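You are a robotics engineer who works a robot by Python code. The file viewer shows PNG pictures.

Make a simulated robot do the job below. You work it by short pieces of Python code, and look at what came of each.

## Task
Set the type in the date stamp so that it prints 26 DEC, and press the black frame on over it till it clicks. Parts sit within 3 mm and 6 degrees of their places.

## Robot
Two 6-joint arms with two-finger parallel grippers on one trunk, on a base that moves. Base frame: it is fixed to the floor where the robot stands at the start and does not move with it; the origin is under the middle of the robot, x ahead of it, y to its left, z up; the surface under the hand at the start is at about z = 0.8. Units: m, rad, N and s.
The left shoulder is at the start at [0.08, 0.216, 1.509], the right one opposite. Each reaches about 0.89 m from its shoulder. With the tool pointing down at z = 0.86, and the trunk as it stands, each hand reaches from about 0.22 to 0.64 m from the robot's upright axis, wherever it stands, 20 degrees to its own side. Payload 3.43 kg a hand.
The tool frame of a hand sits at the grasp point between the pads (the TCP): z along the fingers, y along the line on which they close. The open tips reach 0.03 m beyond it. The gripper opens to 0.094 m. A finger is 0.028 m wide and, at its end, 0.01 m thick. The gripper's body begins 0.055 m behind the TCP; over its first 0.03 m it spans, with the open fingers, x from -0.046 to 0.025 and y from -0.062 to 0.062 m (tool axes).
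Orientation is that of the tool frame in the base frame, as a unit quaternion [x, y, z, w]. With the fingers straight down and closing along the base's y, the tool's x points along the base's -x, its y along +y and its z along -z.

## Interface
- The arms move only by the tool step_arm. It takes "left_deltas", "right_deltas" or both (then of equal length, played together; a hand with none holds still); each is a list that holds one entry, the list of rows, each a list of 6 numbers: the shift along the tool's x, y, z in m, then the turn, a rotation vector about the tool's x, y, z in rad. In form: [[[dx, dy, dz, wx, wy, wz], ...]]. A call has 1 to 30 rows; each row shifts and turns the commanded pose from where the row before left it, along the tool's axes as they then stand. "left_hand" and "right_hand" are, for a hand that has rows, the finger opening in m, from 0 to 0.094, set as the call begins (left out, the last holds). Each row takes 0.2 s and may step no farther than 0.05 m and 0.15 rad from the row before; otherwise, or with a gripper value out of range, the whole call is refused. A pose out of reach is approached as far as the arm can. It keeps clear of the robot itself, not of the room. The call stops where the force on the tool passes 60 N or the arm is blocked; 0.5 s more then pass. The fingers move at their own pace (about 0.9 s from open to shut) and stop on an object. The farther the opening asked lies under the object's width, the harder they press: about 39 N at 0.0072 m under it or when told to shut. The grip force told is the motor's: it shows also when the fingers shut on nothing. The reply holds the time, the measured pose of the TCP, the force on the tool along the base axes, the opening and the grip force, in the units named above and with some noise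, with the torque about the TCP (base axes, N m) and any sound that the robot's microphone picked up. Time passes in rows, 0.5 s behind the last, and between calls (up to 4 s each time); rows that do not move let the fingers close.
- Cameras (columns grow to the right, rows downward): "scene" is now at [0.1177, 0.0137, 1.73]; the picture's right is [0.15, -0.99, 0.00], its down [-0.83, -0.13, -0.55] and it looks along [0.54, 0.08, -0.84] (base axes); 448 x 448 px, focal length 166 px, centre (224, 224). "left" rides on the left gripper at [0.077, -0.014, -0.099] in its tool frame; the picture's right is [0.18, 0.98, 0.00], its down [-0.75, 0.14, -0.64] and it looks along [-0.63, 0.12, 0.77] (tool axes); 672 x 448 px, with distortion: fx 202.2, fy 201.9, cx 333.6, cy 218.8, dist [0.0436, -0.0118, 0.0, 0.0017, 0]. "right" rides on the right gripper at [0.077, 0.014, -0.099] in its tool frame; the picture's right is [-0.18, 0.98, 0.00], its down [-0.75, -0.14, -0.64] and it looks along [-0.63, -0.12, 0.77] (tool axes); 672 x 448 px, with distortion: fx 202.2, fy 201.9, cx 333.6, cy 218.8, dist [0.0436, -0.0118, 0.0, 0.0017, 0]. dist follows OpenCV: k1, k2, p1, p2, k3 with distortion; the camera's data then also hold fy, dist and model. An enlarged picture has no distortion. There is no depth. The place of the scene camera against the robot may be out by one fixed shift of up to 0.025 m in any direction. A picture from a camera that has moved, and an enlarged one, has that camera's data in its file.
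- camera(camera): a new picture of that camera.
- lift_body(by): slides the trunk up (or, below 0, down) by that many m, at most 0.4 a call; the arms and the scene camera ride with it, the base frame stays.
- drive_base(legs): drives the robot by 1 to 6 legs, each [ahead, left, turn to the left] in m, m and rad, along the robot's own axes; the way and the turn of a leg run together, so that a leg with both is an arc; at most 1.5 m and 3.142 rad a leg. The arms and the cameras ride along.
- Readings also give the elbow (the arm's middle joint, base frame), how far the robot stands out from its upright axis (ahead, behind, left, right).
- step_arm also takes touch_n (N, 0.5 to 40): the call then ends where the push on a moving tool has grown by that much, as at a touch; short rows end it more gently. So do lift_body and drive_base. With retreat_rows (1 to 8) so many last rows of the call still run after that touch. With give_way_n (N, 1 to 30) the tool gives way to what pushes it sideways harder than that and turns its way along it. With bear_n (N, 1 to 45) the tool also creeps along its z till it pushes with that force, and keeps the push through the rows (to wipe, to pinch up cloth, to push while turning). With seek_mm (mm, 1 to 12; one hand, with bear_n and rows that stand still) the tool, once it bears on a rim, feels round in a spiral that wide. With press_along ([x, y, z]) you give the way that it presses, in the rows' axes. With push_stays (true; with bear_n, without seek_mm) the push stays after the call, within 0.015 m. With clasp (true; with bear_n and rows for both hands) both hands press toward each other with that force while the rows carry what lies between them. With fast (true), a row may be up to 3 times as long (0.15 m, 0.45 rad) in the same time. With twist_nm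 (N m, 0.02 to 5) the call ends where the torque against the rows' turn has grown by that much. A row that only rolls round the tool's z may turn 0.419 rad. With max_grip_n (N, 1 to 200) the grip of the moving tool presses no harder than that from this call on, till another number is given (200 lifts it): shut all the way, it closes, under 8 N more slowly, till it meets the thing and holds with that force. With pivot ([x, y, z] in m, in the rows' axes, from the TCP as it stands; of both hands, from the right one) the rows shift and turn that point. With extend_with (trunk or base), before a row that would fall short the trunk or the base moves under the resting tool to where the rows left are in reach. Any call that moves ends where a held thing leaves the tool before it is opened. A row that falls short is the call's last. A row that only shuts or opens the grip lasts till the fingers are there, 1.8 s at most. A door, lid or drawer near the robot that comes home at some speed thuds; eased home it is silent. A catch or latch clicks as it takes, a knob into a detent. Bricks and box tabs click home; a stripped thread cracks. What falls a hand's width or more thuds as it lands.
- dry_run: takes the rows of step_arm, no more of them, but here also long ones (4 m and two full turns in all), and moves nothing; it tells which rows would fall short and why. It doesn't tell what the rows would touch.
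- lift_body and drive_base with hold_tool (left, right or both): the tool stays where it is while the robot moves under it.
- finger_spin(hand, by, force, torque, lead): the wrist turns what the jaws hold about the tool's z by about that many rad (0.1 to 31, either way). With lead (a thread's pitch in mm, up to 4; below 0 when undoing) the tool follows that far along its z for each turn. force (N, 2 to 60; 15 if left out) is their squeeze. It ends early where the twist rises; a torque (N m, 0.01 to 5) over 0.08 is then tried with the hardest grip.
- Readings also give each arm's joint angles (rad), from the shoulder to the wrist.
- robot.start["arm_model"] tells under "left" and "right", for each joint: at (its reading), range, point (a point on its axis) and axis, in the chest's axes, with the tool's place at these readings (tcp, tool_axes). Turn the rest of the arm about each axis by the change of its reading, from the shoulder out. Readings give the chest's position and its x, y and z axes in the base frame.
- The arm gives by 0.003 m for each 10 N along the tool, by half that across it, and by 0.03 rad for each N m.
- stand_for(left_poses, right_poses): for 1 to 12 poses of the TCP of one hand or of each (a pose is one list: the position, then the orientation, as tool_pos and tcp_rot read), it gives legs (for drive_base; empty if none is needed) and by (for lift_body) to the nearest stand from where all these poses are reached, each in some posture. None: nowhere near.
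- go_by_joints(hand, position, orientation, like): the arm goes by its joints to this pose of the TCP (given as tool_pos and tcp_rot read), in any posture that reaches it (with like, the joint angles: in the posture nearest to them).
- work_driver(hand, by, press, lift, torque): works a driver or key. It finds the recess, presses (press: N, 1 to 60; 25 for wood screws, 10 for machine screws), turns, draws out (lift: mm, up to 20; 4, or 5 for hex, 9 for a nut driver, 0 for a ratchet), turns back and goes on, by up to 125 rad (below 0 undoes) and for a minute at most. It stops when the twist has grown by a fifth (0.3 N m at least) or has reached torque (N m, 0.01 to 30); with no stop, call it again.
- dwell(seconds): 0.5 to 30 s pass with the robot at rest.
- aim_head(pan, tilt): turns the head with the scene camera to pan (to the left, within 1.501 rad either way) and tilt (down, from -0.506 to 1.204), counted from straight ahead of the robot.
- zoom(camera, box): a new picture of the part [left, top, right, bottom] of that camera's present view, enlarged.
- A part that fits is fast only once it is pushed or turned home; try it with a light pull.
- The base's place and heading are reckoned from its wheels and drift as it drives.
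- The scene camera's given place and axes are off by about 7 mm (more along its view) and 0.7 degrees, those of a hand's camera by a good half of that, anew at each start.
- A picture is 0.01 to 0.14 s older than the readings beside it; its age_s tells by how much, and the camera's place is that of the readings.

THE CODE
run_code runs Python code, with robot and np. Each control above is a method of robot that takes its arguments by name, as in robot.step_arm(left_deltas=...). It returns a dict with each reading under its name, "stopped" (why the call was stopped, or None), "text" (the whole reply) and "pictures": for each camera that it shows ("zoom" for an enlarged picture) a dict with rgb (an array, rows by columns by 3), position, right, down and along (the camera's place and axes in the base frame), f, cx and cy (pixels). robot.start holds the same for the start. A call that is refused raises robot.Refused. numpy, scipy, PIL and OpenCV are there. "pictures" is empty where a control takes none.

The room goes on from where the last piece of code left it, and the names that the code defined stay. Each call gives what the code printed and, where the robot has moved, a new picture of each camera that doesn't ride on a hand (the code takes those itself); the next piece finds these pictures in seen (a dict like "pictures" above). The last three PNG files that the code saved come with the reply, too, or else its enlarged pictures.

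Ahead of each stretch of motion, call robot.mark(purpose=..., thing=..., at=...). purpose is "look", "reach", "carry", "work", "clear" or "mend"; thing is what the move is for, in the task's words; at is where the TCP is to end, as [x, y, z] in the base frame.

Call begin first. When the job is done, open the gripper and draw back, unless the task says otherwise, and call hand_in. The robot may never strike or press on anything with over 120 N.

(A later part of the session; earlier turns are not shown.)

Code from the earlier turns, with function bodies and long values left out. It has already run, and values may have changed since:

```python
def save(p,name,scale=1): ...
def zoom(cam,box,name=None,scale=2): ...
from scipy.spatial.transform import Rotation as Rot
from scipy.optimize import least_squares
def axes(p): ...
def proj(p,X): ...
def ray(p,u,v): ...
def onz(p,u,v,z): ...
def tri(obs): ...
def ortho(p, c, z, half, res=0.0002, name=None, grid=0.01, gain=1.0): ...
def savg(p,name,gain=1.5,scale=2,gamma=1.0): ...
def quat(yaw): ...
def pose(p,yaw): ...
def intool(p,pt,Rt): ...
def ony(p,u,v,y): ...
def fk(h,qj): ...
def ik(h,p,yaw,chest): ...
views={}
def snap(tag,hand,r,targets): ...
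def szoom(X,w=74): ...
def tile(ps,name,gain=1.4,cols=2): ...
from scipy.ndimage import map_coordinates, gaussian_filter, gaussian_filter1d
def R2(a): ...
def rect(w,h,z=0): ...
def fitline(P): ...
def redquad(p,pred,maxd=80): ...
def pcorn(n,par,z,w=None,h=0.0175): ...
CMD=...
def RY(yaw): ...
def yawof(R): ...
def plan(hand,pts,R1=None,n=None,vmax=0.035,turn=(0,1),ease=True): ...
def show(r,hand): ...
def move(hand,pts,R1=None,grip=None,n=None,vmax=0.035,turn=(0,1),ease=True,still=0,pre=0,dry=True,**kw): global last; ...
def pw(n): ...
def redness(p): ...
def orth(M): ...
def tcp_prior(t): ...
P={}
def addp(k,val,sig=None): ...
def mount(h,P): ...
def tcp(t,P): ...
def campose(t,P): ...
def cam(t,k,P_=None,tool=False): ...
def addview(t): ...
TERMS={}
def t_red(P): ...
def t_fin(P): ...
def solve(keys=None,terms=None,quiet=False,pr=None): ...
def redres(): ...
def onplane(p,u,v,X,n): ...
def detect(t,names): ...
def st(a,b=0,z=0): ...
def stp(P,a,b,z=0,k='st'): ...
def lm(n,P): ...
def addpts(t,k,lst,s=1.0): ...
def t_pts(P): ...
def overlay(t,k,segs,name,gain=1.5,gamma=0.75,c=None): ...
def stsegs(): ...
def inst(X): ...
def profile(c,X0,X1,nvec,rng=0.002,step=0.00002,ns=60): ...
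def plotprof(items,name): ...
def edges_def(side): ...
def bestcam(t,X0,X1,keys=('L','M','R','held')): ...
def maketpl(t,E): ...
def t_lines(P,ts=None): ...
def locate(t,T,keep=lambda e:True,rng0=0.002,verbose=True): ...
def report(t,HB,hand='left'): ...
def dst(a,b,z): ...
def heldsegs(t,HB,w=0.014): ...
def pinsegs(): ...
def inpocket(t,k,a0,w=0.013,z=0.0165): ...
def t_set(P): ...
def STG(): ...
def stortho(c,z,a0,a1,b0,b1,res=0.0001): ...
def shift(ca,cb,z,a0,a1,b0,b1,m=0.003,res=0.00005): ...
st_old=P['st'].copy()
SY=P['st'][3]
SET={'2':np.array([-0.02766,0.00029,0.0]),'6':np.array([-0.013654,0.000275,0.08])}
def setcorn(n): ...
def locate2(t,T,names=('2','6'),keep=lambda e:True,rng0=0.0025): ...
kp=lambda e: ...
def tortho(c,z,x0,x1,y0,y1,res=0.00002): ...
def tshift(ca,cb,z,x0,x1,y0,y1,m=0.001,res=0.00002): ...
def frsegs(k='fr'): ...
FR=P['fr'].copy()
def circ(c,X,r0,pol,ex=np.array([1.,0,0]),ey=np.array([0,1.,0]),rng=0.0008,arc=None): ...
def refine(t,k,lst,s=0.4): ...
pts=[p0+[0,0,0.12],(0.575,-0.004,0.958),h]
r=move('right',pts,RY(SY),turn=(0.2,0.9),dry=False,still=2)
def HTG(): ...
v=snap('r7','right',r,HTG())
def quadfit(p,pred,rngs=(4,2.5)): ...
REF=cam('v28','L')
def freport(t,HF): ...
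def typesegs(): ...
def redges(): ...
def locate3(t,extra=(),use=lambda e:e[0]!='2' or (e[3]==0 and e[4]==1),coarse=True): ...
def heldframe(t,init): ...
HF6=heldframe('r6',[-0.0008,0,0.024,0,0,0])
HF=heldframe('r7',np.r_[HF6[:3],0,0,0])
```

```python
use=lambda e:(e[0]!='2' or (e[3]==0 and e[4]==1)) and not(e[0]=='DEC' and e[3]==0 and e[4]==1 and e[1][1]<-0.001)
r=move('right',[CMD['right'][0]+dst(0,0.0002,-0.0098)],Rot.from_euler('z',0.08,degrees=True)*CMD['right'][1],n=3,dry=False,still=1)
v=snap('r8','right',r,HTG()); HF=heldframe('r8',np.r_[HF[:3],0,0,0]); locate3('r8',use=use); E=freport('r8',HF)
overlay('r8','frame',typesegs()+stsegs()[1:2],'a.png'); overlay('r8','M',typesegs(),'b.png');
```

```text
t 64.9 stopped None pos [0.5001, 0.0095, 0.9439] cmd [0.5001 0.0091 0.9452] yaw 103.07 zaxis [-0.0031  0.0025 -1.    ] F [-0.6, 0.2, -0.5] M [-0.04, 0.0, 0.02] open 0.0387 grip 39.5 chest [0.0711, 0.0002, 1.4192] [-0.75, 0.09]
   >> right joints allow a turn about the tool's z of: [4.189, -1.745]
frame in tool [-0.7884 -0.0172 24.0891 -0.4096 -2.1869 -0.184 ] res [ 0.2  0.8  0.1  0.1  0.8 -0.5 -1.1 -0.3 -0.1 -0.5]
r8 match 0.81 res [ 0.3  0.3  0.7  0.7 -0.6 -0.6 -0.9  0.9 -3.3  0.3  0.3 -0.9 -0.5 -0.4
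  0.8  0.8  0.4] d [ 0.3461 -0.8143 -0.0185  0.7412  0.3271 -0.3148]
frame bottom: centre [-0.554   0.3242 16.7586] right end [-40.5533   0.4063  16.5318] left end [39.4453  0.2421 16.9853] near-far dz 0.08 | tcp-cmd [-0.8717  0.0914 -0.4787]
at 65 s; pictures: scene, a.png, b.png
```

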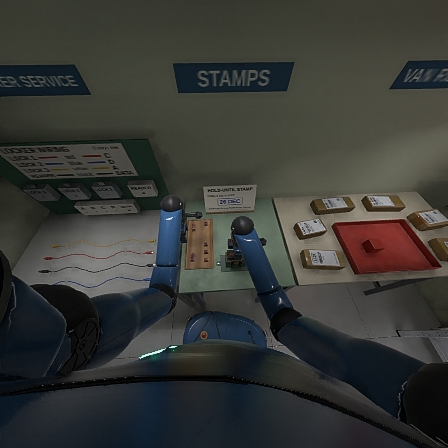

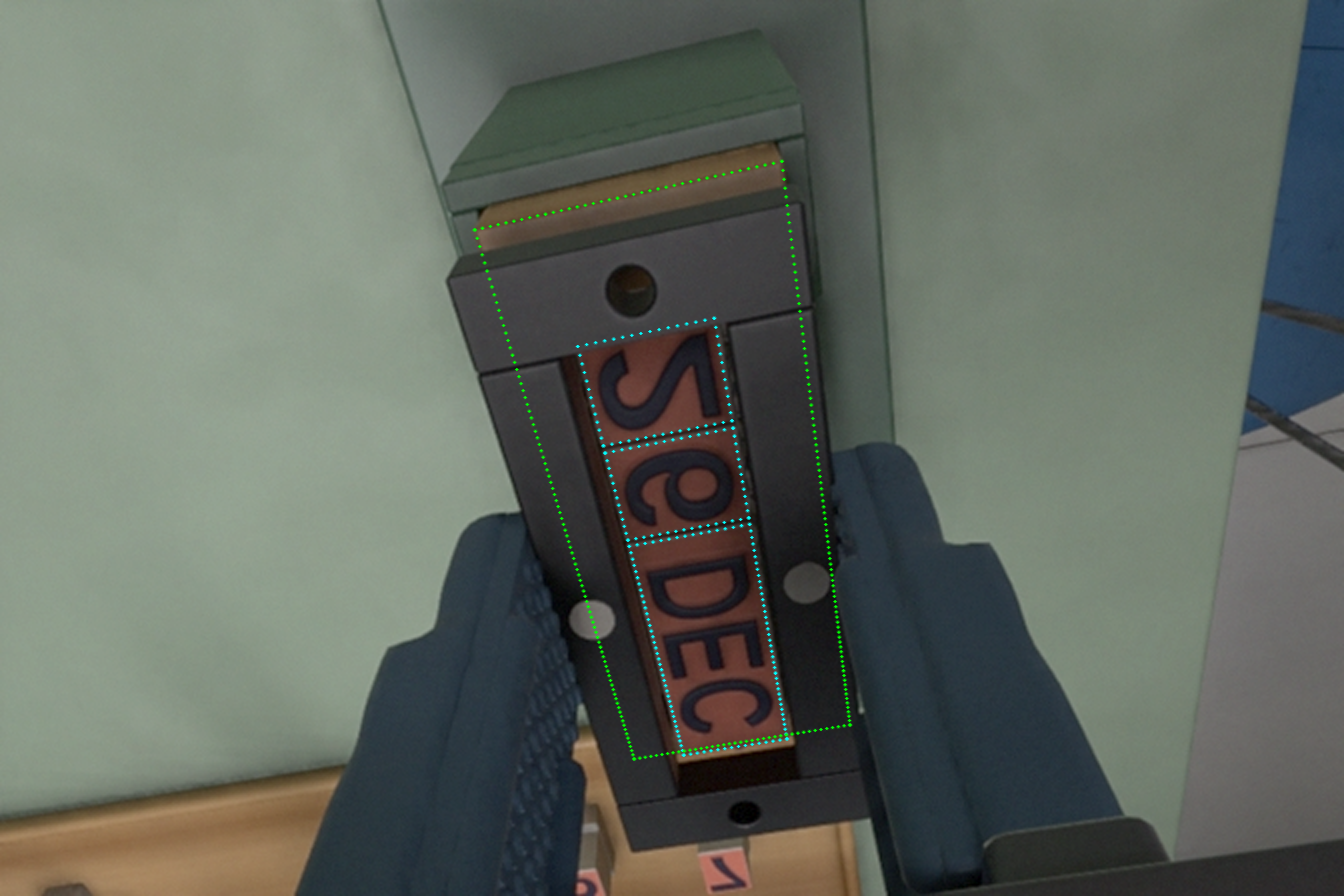

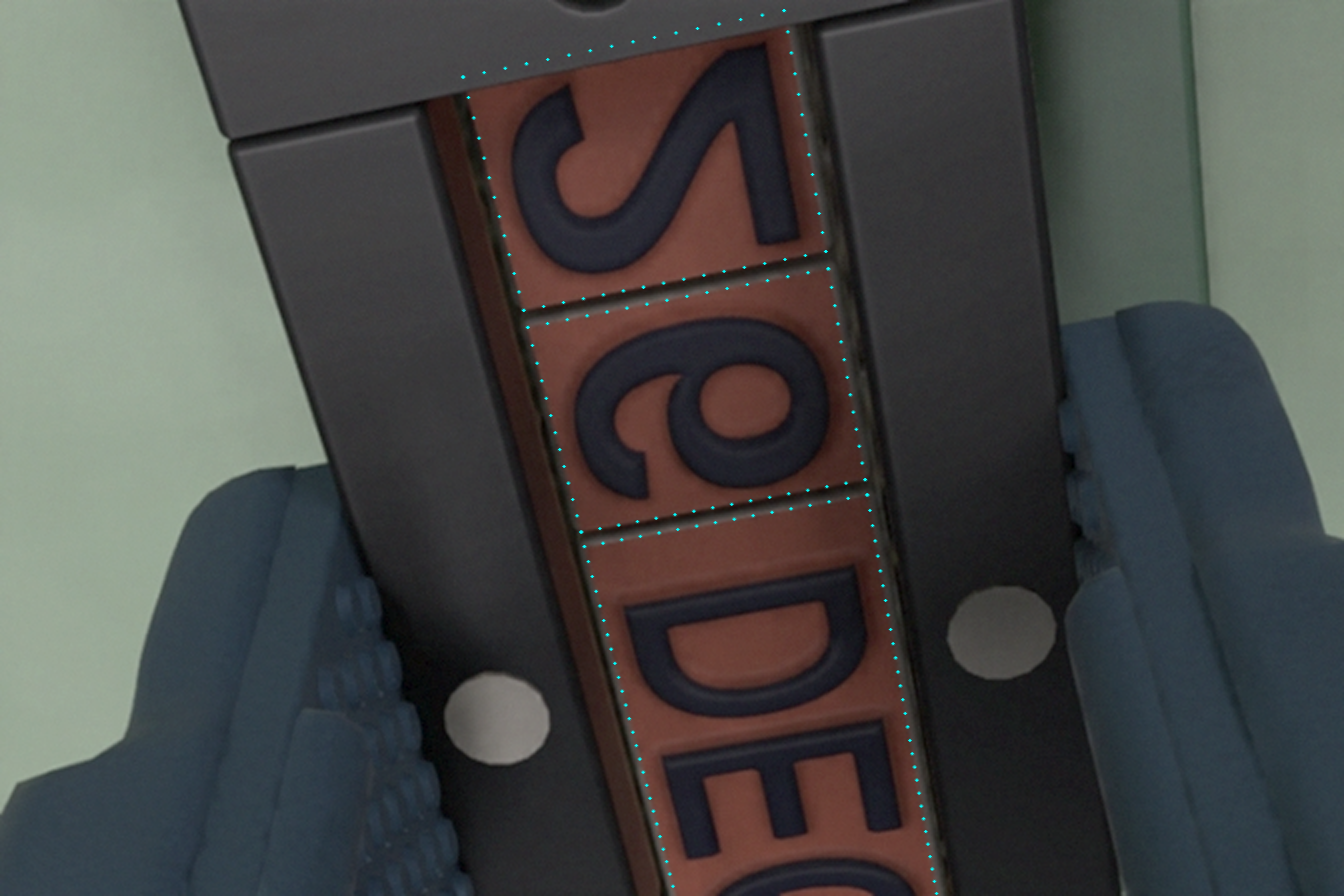

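```python
use=lambda e:not(e[0]=='2' and e[3]==0 and e[4]==-1) and not(e[0]=='DEC' and e[3]==0 and e[4]==1)
r=move('right',[CMD['right'][0]+dst(0.0003,-0.0001,-0.0085)],Rot.from_euler('z',0.08,degrees=True)*CMD['right'][1],n=5,ease=False,dry=False,touch_n=3)
v=snap('r9','right',r,HTG()); HF=heldframe('r9',np.r_[HF[:3],0,0,0]); locate3('r9',use=lambda e:True); E=freport('r9',HF)
overlay('r9','frame',typesegs()+stsegs()[1:2],'a.png');
```

```text
t 66.4 stopped None pos [0.5011, 0.0106, 0.9369] cmd [0.5002 0.0094 0.9367] yaw 103.07 zaxis [-0.0031  0.0025 -1.    ] F [0.8, 0.0, -0.2] M [0.02, 0.03, 0.0] open 0.0387 grip 39.2 chest [0.0711, 0.0002, 1.4192] [-0.75, 0.09]
   >> right joints allow a turn about the tool's z of: [4.189, -1.745]
frame in tool [-0.7828 -0.0255 24.0594 -0.0608 -2.981  -0.2242] res [ 0.   1.  -0.   0.1  1.1 -0.5 -1.2 -0.4 -0.  -0.7]
r9 match 0.71 res [ 0.5  0.5 -0.3 -0.7  0.1  0.3  0.4  0.4  0.   0.  -0.4  0.  -0.7 -0.4
 -0.  -0.  -0.4 -0.3  0.1  0.   0.4  0.4] d [ 0.4129 -0.517  -0.2928  0.397   0.1137  1.1851]
frame bottom: centre [ 0.8462 -0.3417  9.039 ] right end [-39.1533  -0.3104   8.8411] left end [40.8457 -0.373   9.237 ] near-far dz 0.11 | tcp-cmd [ 0.2764 -0.5059  0.2734]
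at 67 s; pictures: scene, a.png
```

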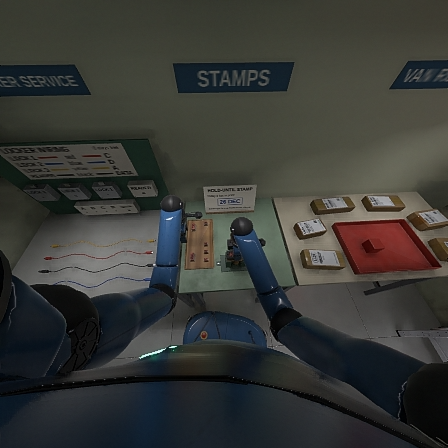

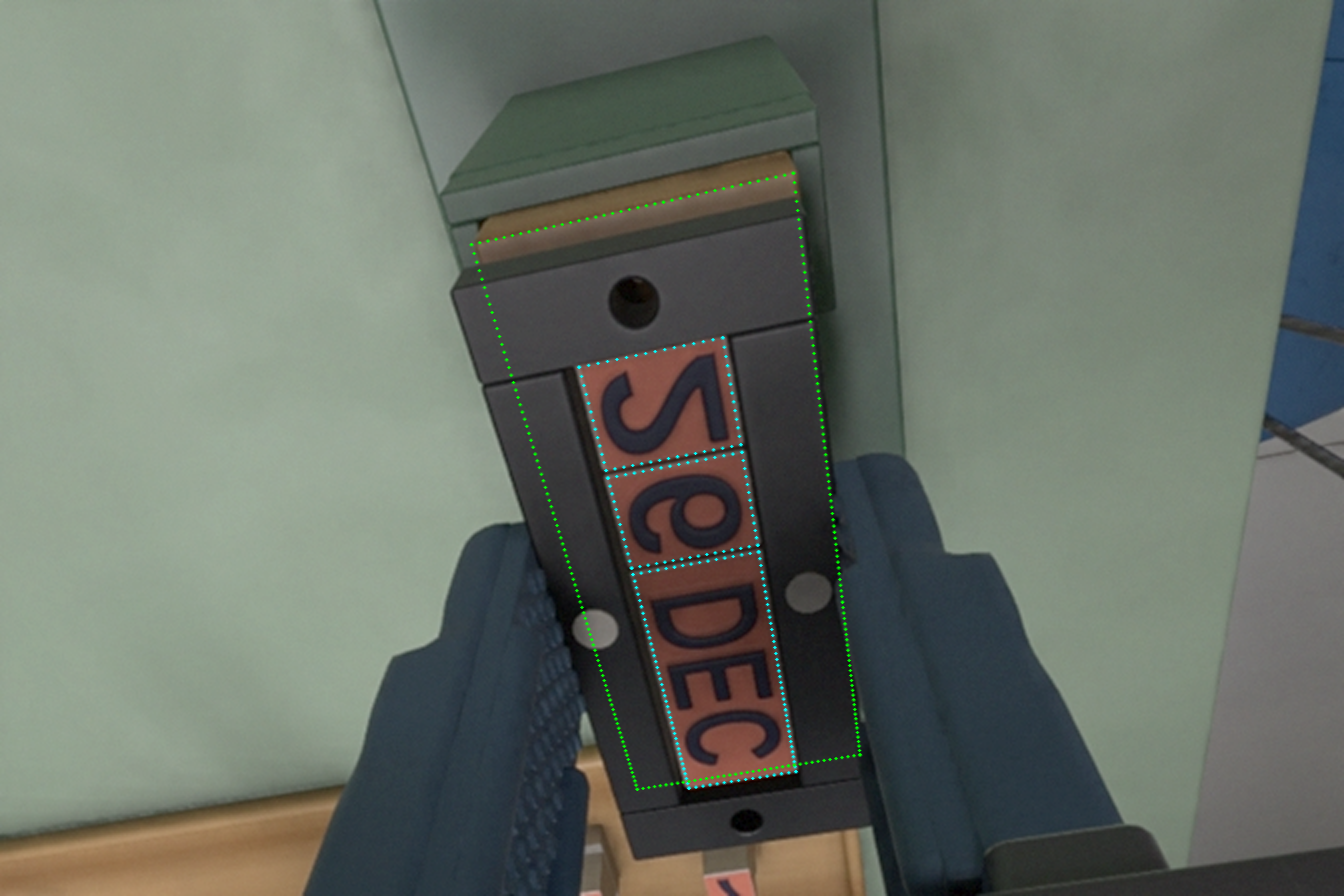

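```python
robot.mark(purpose="work",thing="black frame",at=[0.5003,0.0093,0.928])
p0=CMD['right'][0]
r=move('right',[p0+dst(-0.0007,0.00035,-0.0008),p0+dst(-0.0007,0.00035,-0.003),p0+dst(-0.0007,0.00035,-0.009)],n=7,ease=False,dry=False,touch_n=5)
v=snap('r10','right',r,HTG()); HF=heldframe('r10',np.r_[HF[:3],0,0,0]); locate3('r10',use=lambda e:True); E=freport('r10',HF)
overlay('r10','frame',typesegs()+stsegs()[1:2],'a.png'); overlay('r10','R',pinsegs(),'b.png');
```

```text
t 68.2 stopped None pos [0.5002, 0.0092, 0.9302] cmd [0.5    0.0086 0.9277] yaw 103.07 zaxis [-0.0031  0.0025 -1.    ] F [-0.4, 0.1, 3.9] M [0.0, 0.03, -0.05] open 0.0387 grip 38.9 chest [0.0706, 0.0002, 1.4193] [-0.75, 0.09]
   >> right joints allow a turn about the tool's z of: [4.189, -1.745]
   >> heard: snap
frame in tool [-0.771  -0.0369 24.0001  0.3752 -1.2388  0.3026] res [-0.2  1.3 -0.2  0.4  1.4 -0.8 -1.1 -0.8  0.1 -0.3]
r10 match 0.7 res [ 0.3  0.4 -0.1 -0.1  0.3 -0.2  0.3  0.3 -0.1 -0.6  0.3 -0.1 -0.  -0.3
 -0.1 -0.1 -0.6 -0.1 -0.  -0.1 -0.   0.4] d [ 0.423  -0.6769 -0.0457  0.0246  0.0226  0.1189]
frame bottom: centre [-0.7749  0.396   2.4352] right end [-40.7746   0.468    2.3012] left end [39.2248  0.324   2.5691] near-far dz 0.05 | tcp-cmd [-0.6234 -0.0669  2.6102]
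at 68 s; pictures: scene, a.png, b.png
```

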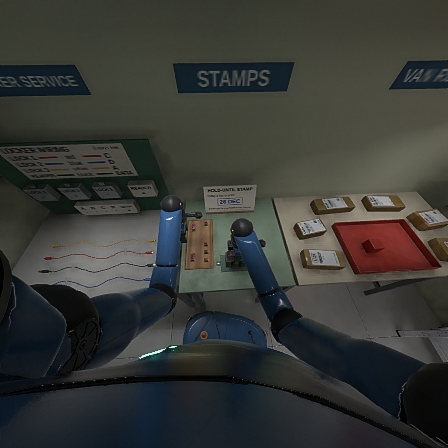

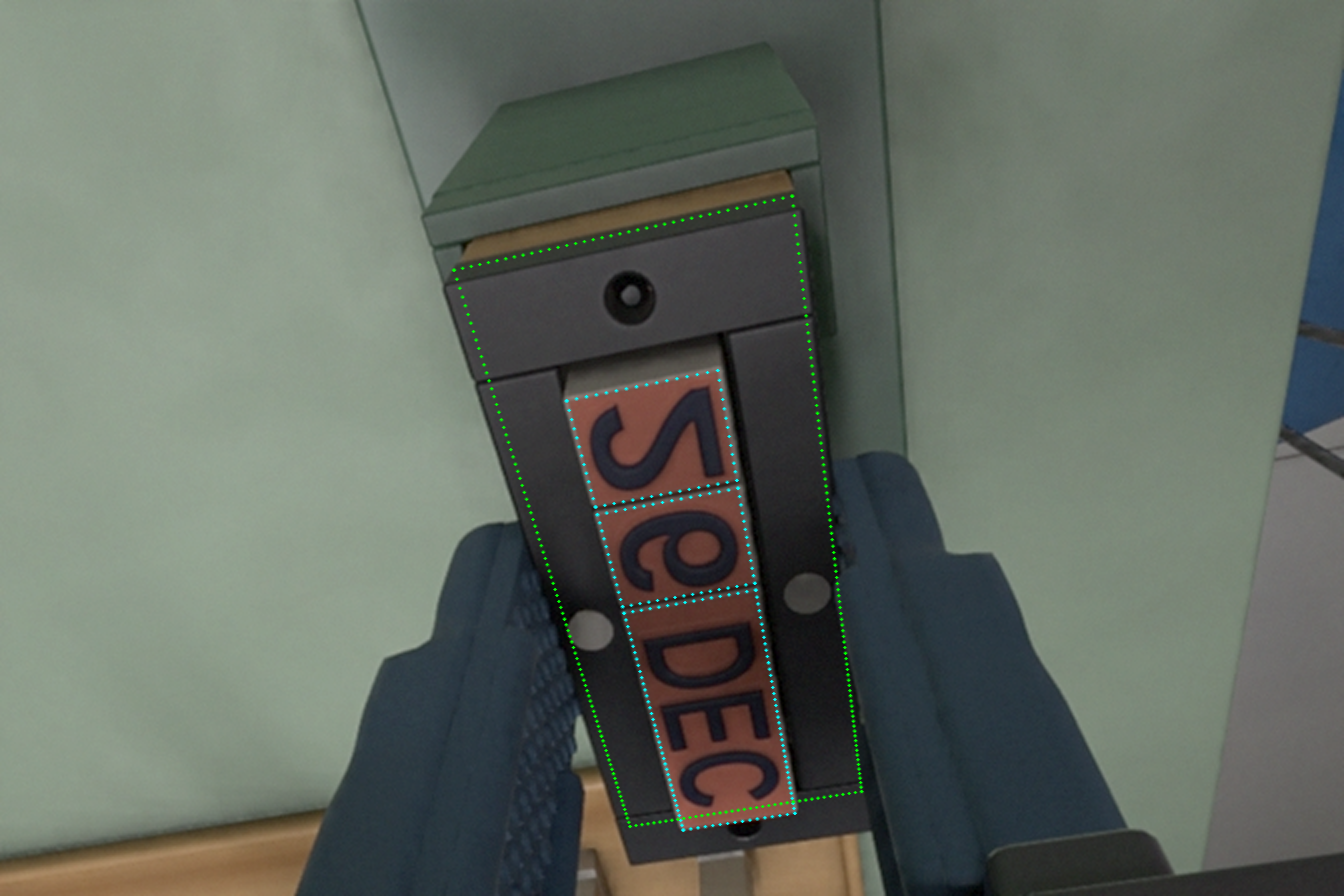

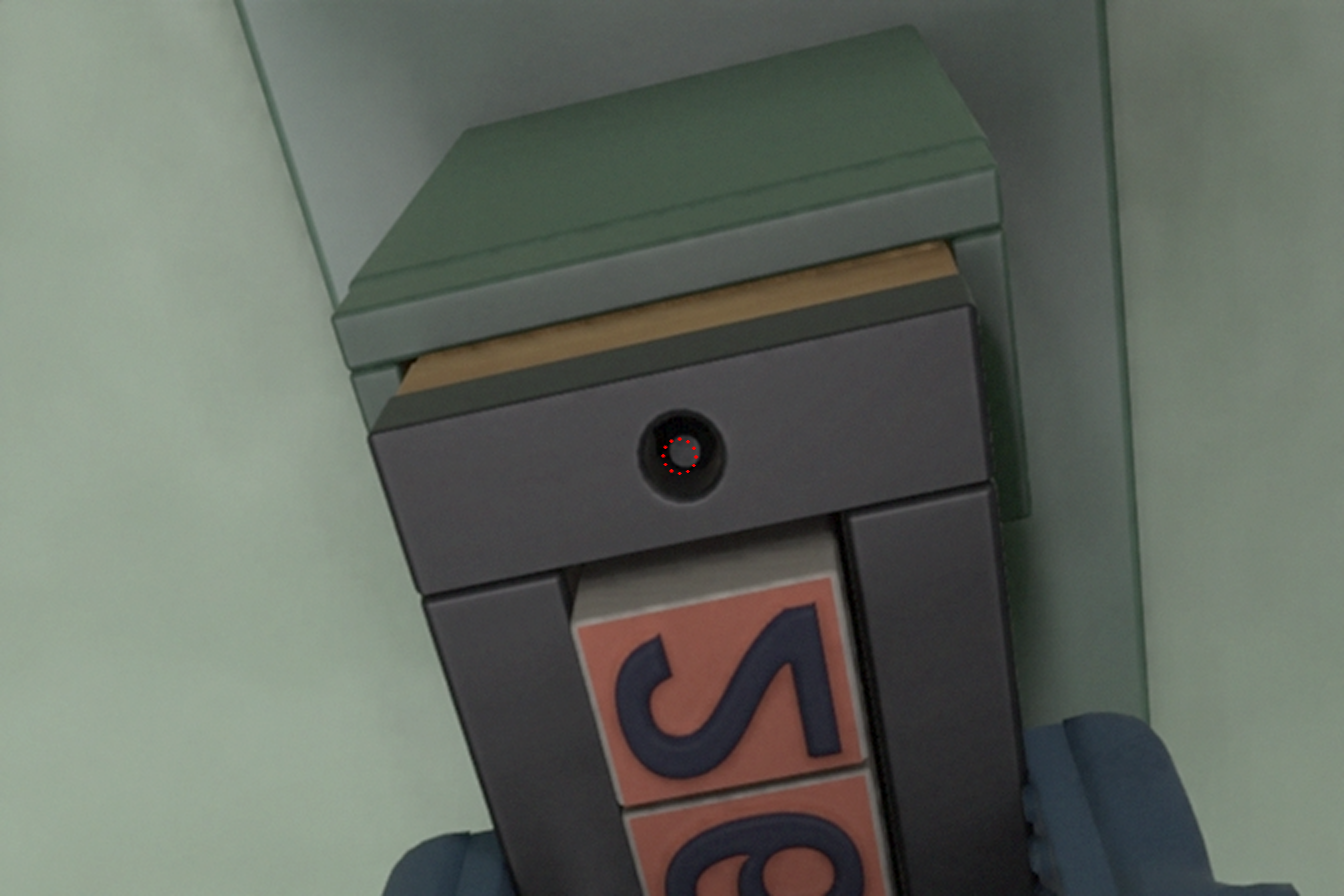

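```python
r=robot.step_arm(right_deltas=[[[0]*6]*8],bear_n=20); last=r; show(r,'right')
v=snap('r11','right',r,HTG()); 
overlay('r11','frame',[],'a.png'); overlay('r11','R',[],'b.png');
def heldframe2(t,init):
    init=np.array(init,float); x=init.copy()
    def pt(x,a,b,z): return x[:3]+Rot.from_rotvec(x[3:]).apply([-a,b,-z])
    L=[('R',-0.04066,0,0,1),('M',0,0.01487,0.0004,-1),('M',0,-0.01487,0.0004,-1)]
    for it in range(3):
        O=[]
        for k,a,b,z,pol in L:
            c=cam(t,k,tool=True); X,r0,e=circ(c,pt(x,a,b,z),0.0028 if pol>0 else 0.0031,pol); O.append((c,(a,b,z),proj(c,X)[0],r0,e))
        f=least_squares(lambda x:np.concatenate([(proj(c,pt(x,*m))[0]-u)/0.4 for c,m,u,_,_ in O]+[(x[3:5]-init[3:5])/0.004]),x,x_scale='jac'); x=f.x
    print('frame in tool',x*1000,'res',f.fun.round(1)); return x
heldframe2('r10',np.r_[HF[:3],0,0,0])
HF2=heldframe2('r11',np.r_[HF[:3],0,0,0]); locate3('r11',use=lambda e:True); E=freport('r11',HF2)
```

```text
t 70.0 stopped None pos [0.4986, 0.0085, 0.9292] cmd [0.5    0.0086 0.9277] yaw 103.07 zaxis [ 0.0016 -0.0012 -1.    ] F [-2.2, -0.2, 21.4] M [-0.14, 0.09, -0.01] open 0.0388 grip 39.5 chest [0.0683, -0.0, 1.4209] [-0.75, 0.09]
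   >> left_mean force: [-0.14, 0.19, 0.11]
   >> right_mean force: [-1.93, 0.3, 17.44]
   >> right joints allow a turn about the tool's z of: [4.189, -1.745]
frame in tool [-0.7839 -0.0472 23.9965  0.5973 -3.6344  0.613 ] res [-0.   1.   1.3 -0.4 -1.3 -0.5  0.1 -0.9]
frame in tool [-0.7878 -0.0384 23.9928  0.5237 -3.7333  0.5101] res [-0.   1.   1.3 -0.4 -1.3 -0.5  0.1 -0.9]
r11 match 0.72 res [ 0.5  0.  -0.3 -0.4 -0.6  0.1  0.4  0.8 -0.4 -0.4  0.1  0.6 -0.8 -0.8
  0.4  0.4 -0.4 -0.4 -0.   0.1  0.   0.4] d [ 0.5922 -0.0469 -0.2182  0.6239  0.1863  0.643 ]
frame bottom: centre [-0.3042  0.3911  1.6669] right end [-40.3039   0.464    1.5283] left end [39.6955  0.3182  1.8055] near-far dz -0.08 | tcp-cmd [-0.1132  0.0353  1.8364]
at 70 s; pictures: scene, a.png, b.png
```

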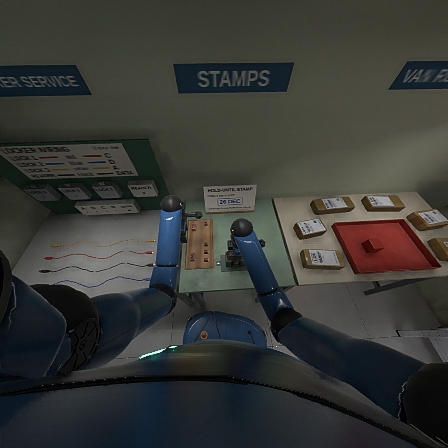

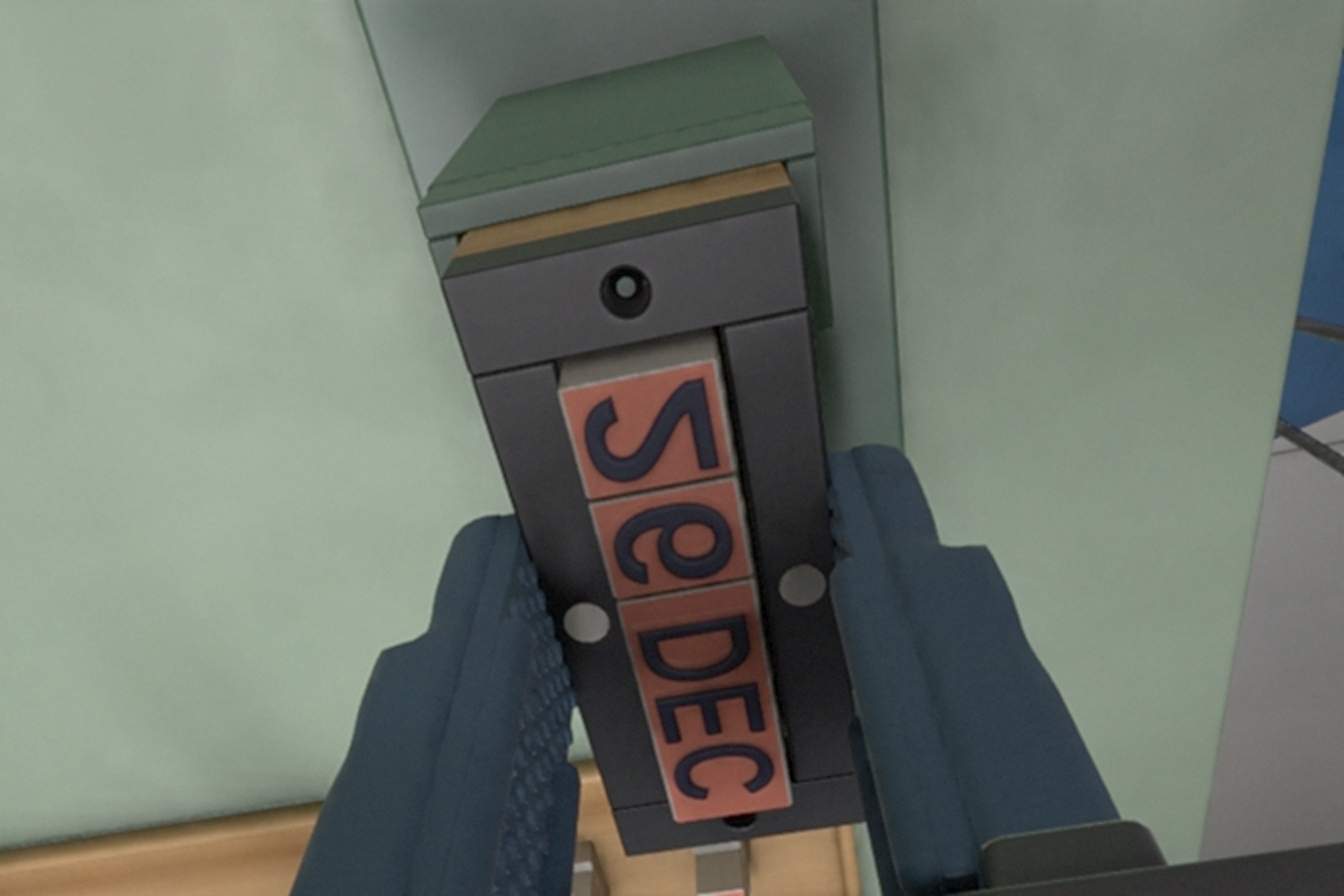

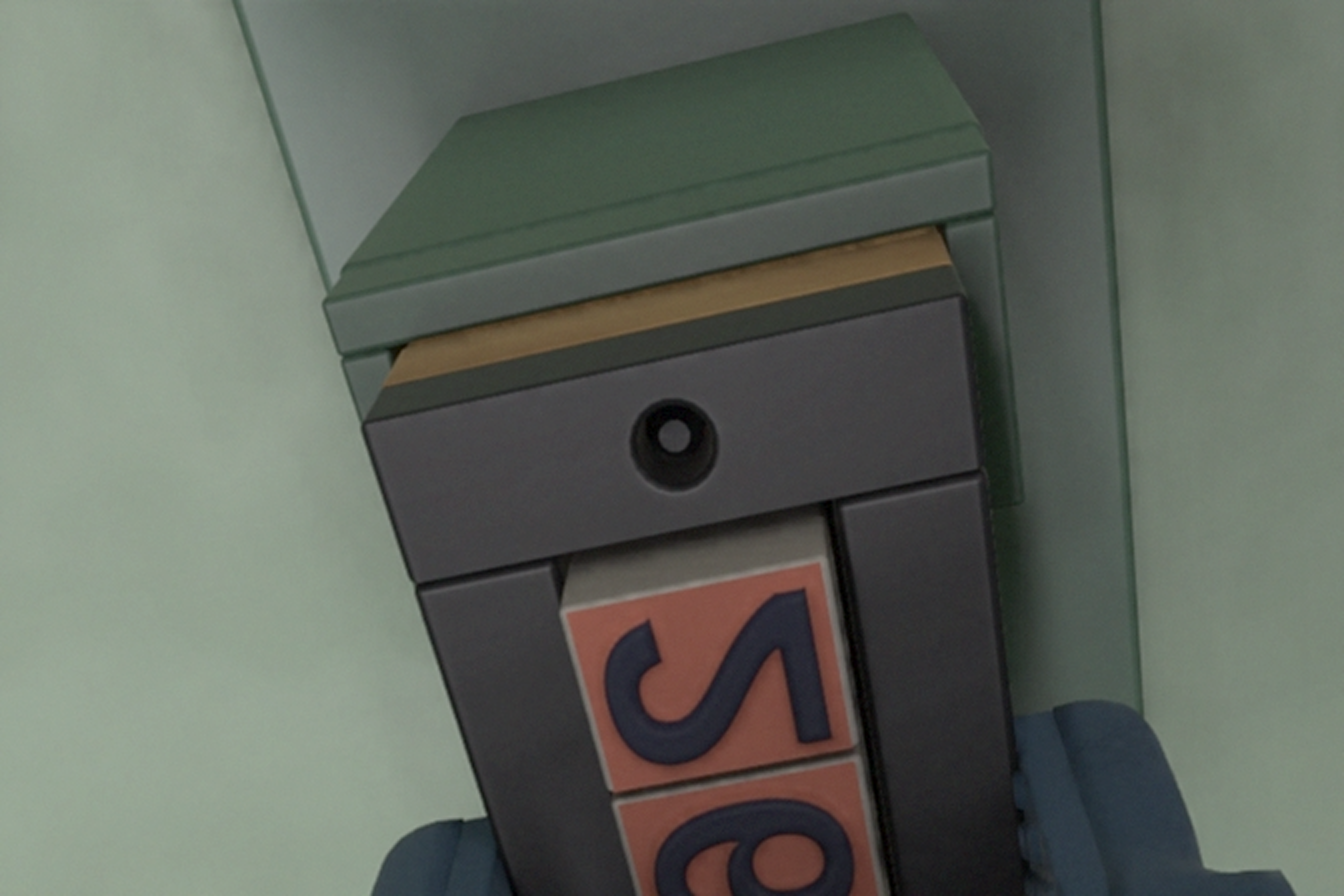

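```python
sc=robot.camera(camera='scene')['pictures']['scene']; print(sc['position'])
views['s4']=dict(hand='scene',full=sc,z={'stamp':szoom(st(0.01,0,0),26)})
savg(views['s4']['z']['stamp'],'a.png',1.8,2,0.7)
zz=zoom('right',list(np.r_[proj(cam('r11','full'),st(-0.046,-0.016,0.002))[0]-[24,16],proj(cam('r11','full'),st(-0.046,-0.016,0.002))[0]+[24,16]])); savg(zz,'b.png',1.6,1.5,0.7)
print(views['r11']['dbg'][:3],views['r10']['dbg'][:3]); tcp_prior('r6'); print(views['r6']['dbg'][:3],views['r5']['dbg'][:3]); print(r['text'])
```

```text
[0.1858 0.0136 1.6407]
(array([0.5004, 0.008 , 0.9286]), array([0.4986, 0.0085, 0.9292]), array([0.4991, 0.0091, 0.9314])) (array([0.4999, 0.0081, 0.9303]), array([0.5002, 0.0092, 0.9302]), array([0.4992, 0.0088, 0.9305]))
(array([ 0.6312, -0.0159,  0.8313]), array([ 0.6312, -0.0143,  0.8319]), array([ 0.631 , -0.0143,  0.8321])) (array([ 0.6288, -0.0155,  0.8303]), array([ 0.6302, -0.0143,  0.8295]), array([ 0.6292, -0.0147,  0.8311]))
t: 70.0
left_tool_pos: [0.5481, 0.2699, 0.9491]
left_tcp_rot: [0.784, -0.621, 0.005, 0.0]
left_contact_force: [-1.2, -0.3, 0.3]
left_mean force: [-0.14, 0.19, 0.11]
left_moment: [-0.03, 0.01, 0.02]
left_opening: 0.0563
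left_grip_force: 0.1
left_joint angles: [0.143, 0.154, 0.0, 1.806, 0.009, -1.955, 1.662]
left_elbow: [0.2426, 0.2275, 1.0675]
right_tool_pos: [0.4986, 0.0085, 0.9292]
right_tcp_rot: [0.783, -0.622, 0.001, 0.0]
right_contact_force: [-2.2, -0.2, 21.4]
right_mean force: [-1.93, 0.3, 17.44]
right_moment: [-0.14, 0.09, -0.01]
right_opening: 0.0388
right_grip_force: 39.5
right_joint angles: [-0.571, 0.185, 0.0, 1.703, 0.0, -1.888, -1.229]
right_elbow: [0.2398, -0.1591, 1.0704]
right joints allow a turn about the tool's z of: [4.189, -1.745]
trunk travel left (down, up): [-0.75, 0.09]
robot x, y, heading: [0.0722, 0.001, -0.003]
stands out: [0.528, 0.376, 0.32, 0.312]
chest position: [0.0683, -0.0, 1.4209]
chest axes: [[1.0, -0.0005, 0.0017], [0.0005, 1.0, 0.0], [-0.0017, 0.0, 1.0]]
head pan, tilt: [0.154, 0.993]
at 70 s; pictures: a.png, b.png
```

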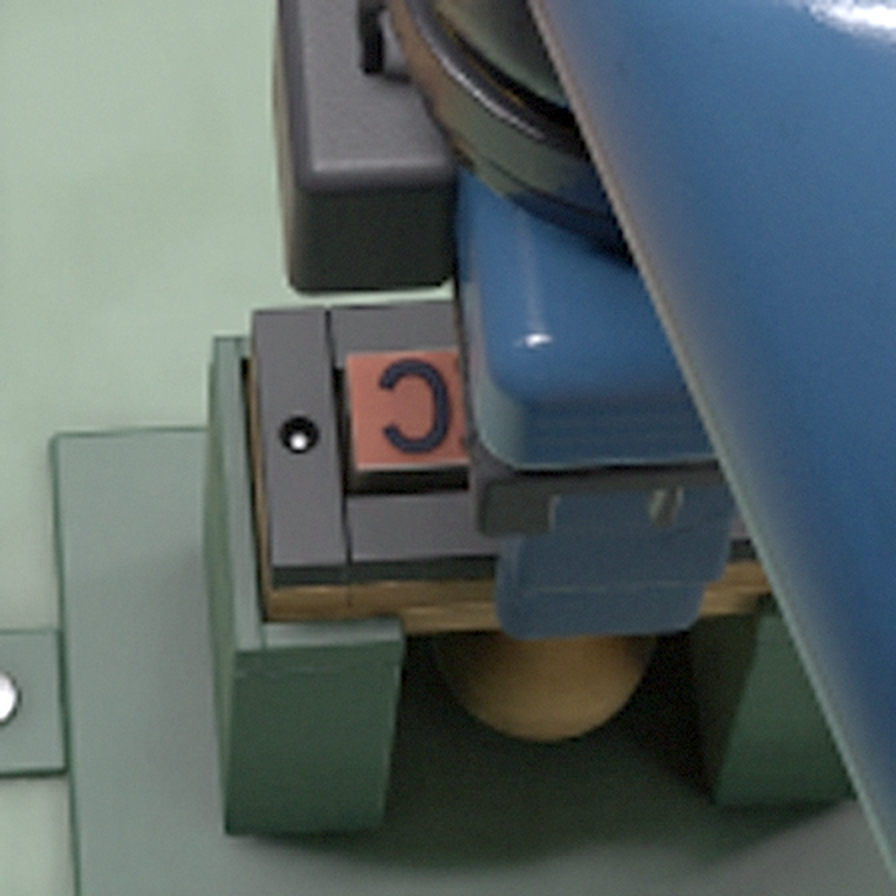

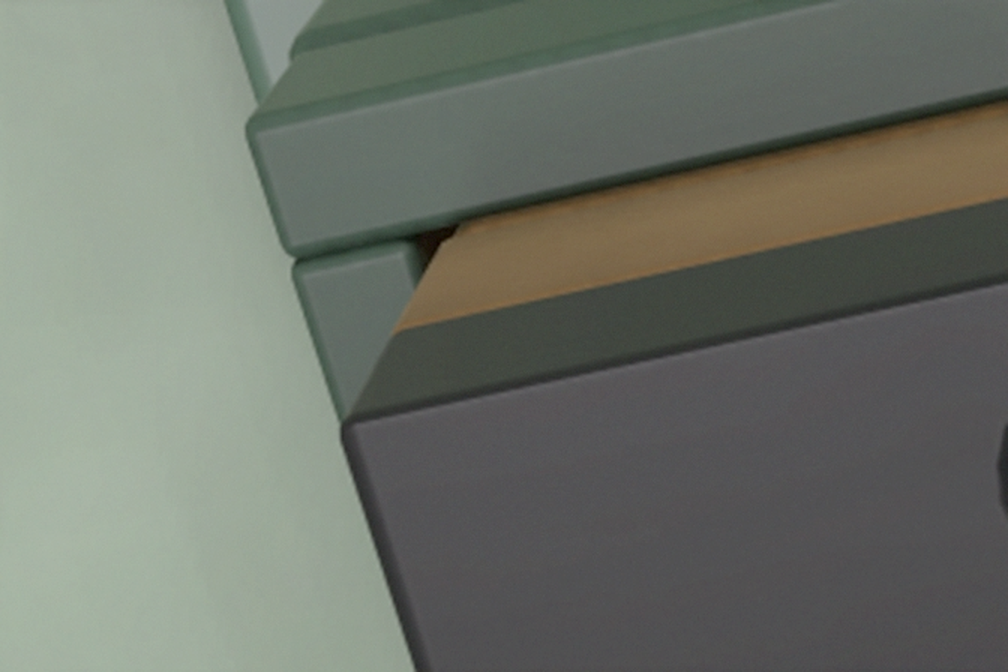

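```python
r=robot.step_arm(right_deltas=[[[0]*6]*7],bear_n=34); last=r; show(r,'right')
v=snap('r12','right',r,HTG()); overlay('r12','R',[],'a.png')
HF2=heldframe2('r12',np.r_[HF[:3],0,0,0]); locate3('r12',use=lambda e:True); E=freport('r12',HF2)
sc=robot.camera(camera='scene')['pictures']['scene']
views['s5']=dict(hand='scene',full=sc,z={'stamp':szoom(st(0.01,0,0),26)}); savg(views['s5']['z']['stamp'],'b.png',1.8,2,0.7)
```

```text
t 71.7 stopped None pos [0.4987, 0.0086, 0.9291] cmd [0.5    0.0086 0.9277] yaw 103.07 zaxis [ 0.0016 -0.0012 -1.    ] F [-2.2, -2.0, 35.2] M [-0.21, 0.18, -0.02] open 0.0388 grip 39.0 chest [0.0665, -0.0001, 1.4196] [-0.75, 0.09]
   >> left_mean force: [0.19, 0.01, 0.1]
   >> right_mean force: [-3.07, -1.65, 32.31]
   >> right joints allow a turn about the tool's z of: [4.189, -1.745]
frame in tool [-0.7855 -0.0263 23.9691  0.5824 -3.6852  0.3341] res [-0.   1.   1.3 -0.4 -1.3 -0.5  0.1 -0.9]
r12 match 0.72 res [ 0.5  0.4 -0.  -0.1 -0.3  0.2  0.4  0.  -0.5 -0.5  0.   0.1 -0.2 -0.3
  0.   0.  -0.5 -0.1  0.2  0.  -0.1  0.3] d [ 0.6525 -0.2674  0.0798  0.2142  0.0858  0.8037]
frame bottom: centre [-0.2865  0.3876  1.5911] right end [-40.2863   0.4469   1.4789] left end [39.7133  0.3283  1.7034] near-far dz -0.10 | tcp-cmd [-0.0732  0.0324  1.7374]
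at 72 s; pictures: scene, a.png, b.png
```

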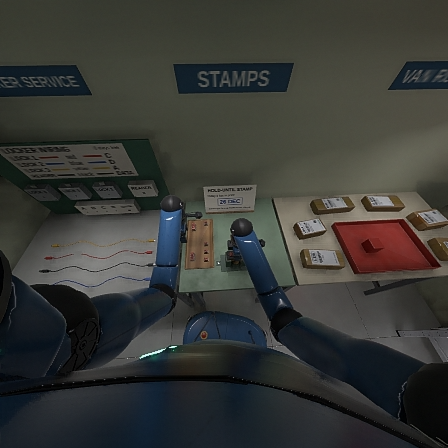

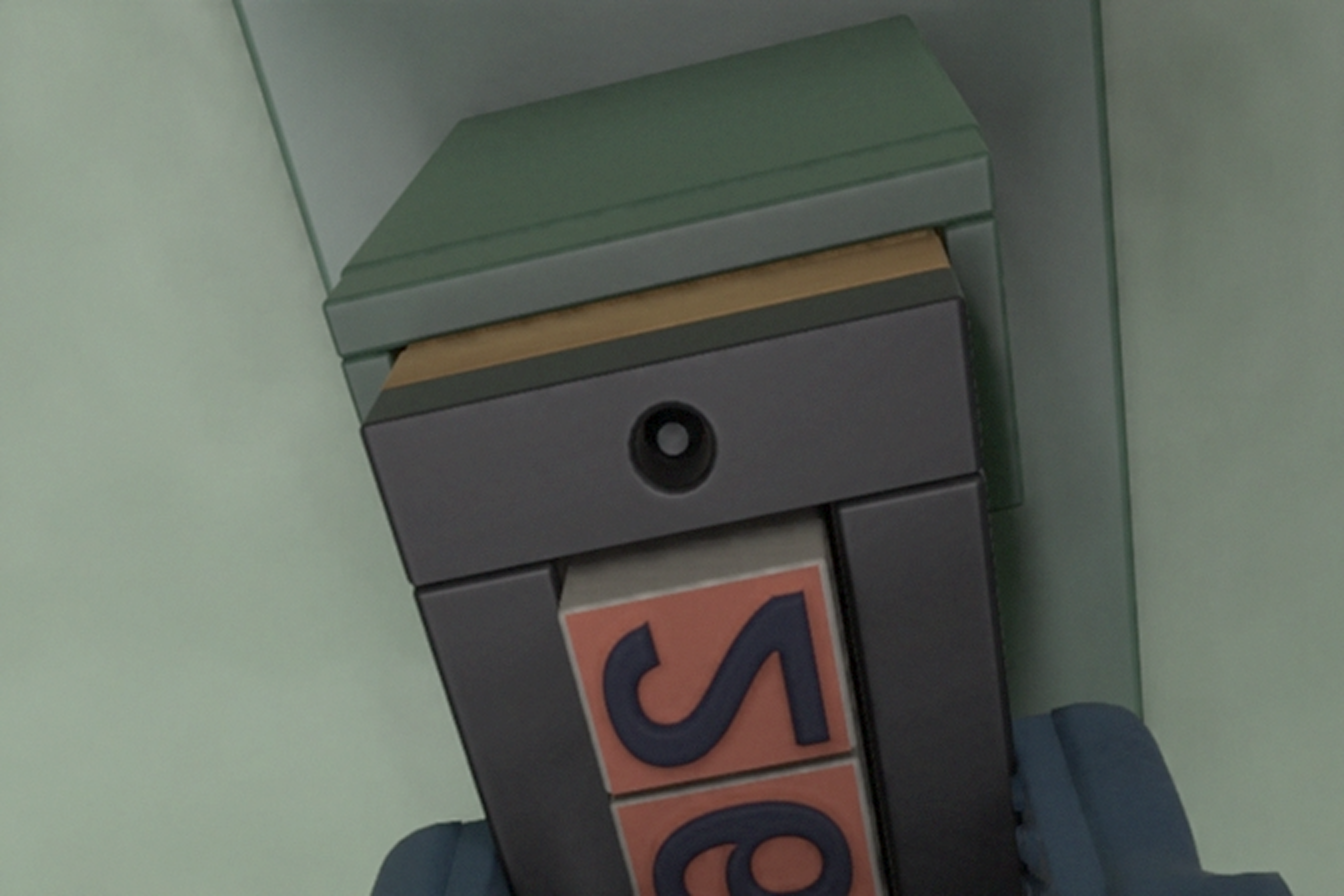

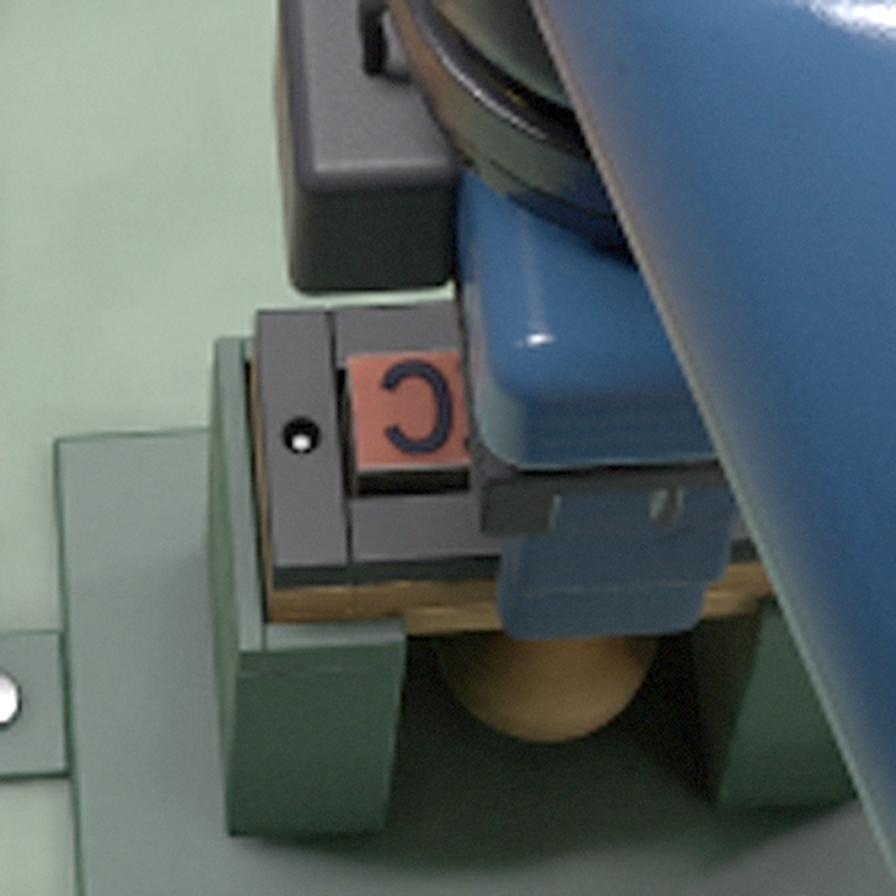

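```python
st_new=P['st'].copy(); P['st']=st_old.copy()
c=cam('v11','held'); ea=R2(P['st'][3])[:,0]
for n,uv in [('floor',(620,222)),('flange ridge',(620,291)),('body foot',(486,270)),('body foot',(760,316)),('flange corner',(447,259)),('flange corner',(802,322)),('top',(620,425))]:
    print(n,inst(onplane(c,uv[0]/2,uv[1]/2,stp(P,-0.02066,0),ea))*1000)
s,pr=profile(c,stp(P,-0.02066,-0.006,0.003),stp(P,-0.02066,0.006,0.003),[0,0,1],0.015,0.00005); it=[('2 face',s+0.003,pr)]
s,pr=profile(c,stp(P,-0.02066,0.0098,0.0),stp(P,-0.02066,0.011,0.0),[0,0,1],0.004,0.00002); it.append(('flange',s,pr))
c=cam('v0','stamp')
for n,uv in [('wall top',(583,35)),('wall seam',(650,48)),('wall top',(799,402)),('wall seam',(850,401))]: print(n,inst(onplane(c,uv[0]/2,uv[1]/2,stp(P,0.046,0),ea))*1000)
P['st']=st_new
# frame thickness: side face seen from the left camera (v21 / v12) and end wall from the right camera
Rf=R2(FR[3]); c=cam('v8','frame')
s,pr=profile(c,stp(P,-0.025,0.02,-0.004,'fr'),stp(P,0.025,0.02,-0.004,'fr'),[0,0,1],0.007); it.append(('frame side v8',s-0.004,pr))
c=cam('r5','L'); s,pr=profile(c,stp(P,0.035,-0.005,-0.004,'fr'),stp(P,0.035,0.007,-0.004,'fr'),[0,0,1],0.007); it.append(('frame inner end r5',s-0.004,pr))
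plotprof(it[1:],'a.png')
```

```text
floor [-20.66     0.6339  -9.0774]
flange ridge [-20.66     0.5635   0.4378]
body foot [-20.66     9.1753   0.6793]
body foot [-20.66    -8.5627   0.5874]
flange corner [-20.66    11.6964   0.1104]
flange corner [-20.66   -11.3327   0.4334]
top [-20.66     0.4434  16.6791]
wall top [46.     19.9147  0.0732]
wall seam [46.     19.9191 -9.9353]
wall top [ 46.     -20.0306   0.4601]
wall seam [ 46.     -19.9898  -9.3181]
at 72 s; pictures: a.png
```

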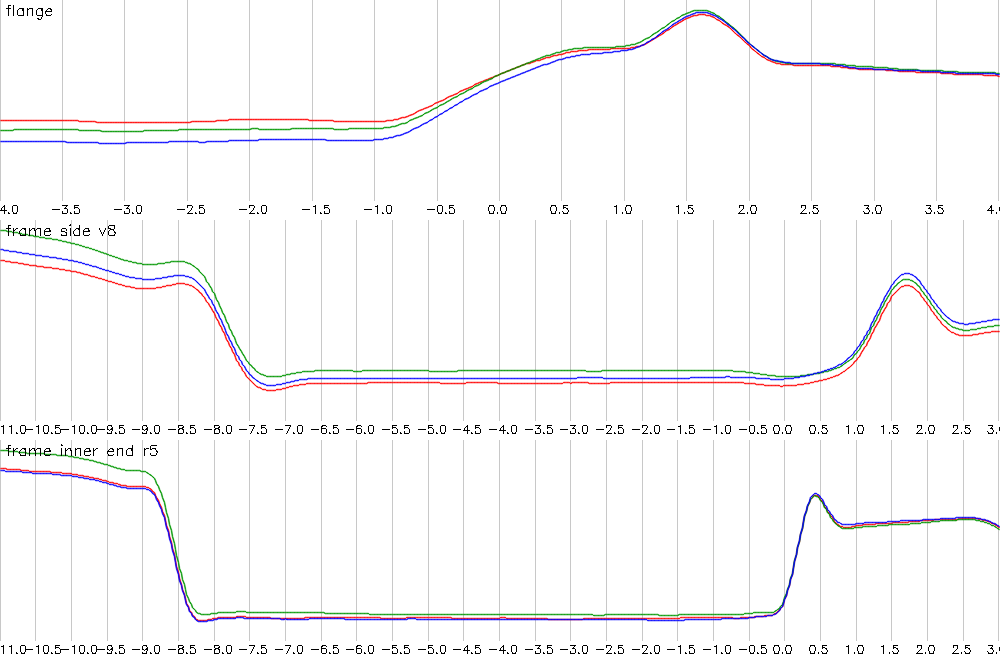

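```python
robot.mark(purpose="work",thing="black frame",at=[0.5,0.009,0.932])
r=robot.step_arm(right_deltas=[[[0,0,-0.001,0,0,0]]*3+[[0]*6]*2]); last=r; show(r,'right')
v=snap('r13','right',r,HTG()); overlay('r13','R',[],'a.png')
HF2=heldframe2('r13',np.r_[HF[:3],0,0,0])
```

```text
t 72.8 stopped None pos [0.4988, 0.0086, 0.9292] cmd [0.5    0.0086 0.9277] yaw 103.07 zaxis [ 0.0016 -0.0012 -1.    ] F [-2.0, -0.2, 25.6] M [-0.15, 0.09, -0.02] open 0.0388 grip 39.0 chest [0.0679, -0.0003, 1.4183] [-0.75, 0.09]
   >> left_mean force: [-0.24, 0.24, -0.14]
   >> right_mean force: [-2.69, -0.91, 24.87]
   >> right joints allow a turn about the tool's z of: [4.189, -1.745]
frame in tool [-0.7836 -0.0464 23.9657  0.4803 -3.5829  0.4694] res [-0.   1.   1.3 -0.4 -1.3 -0.5  0.1 -0.9]
at 73 s; pictures: scene, a.png
```

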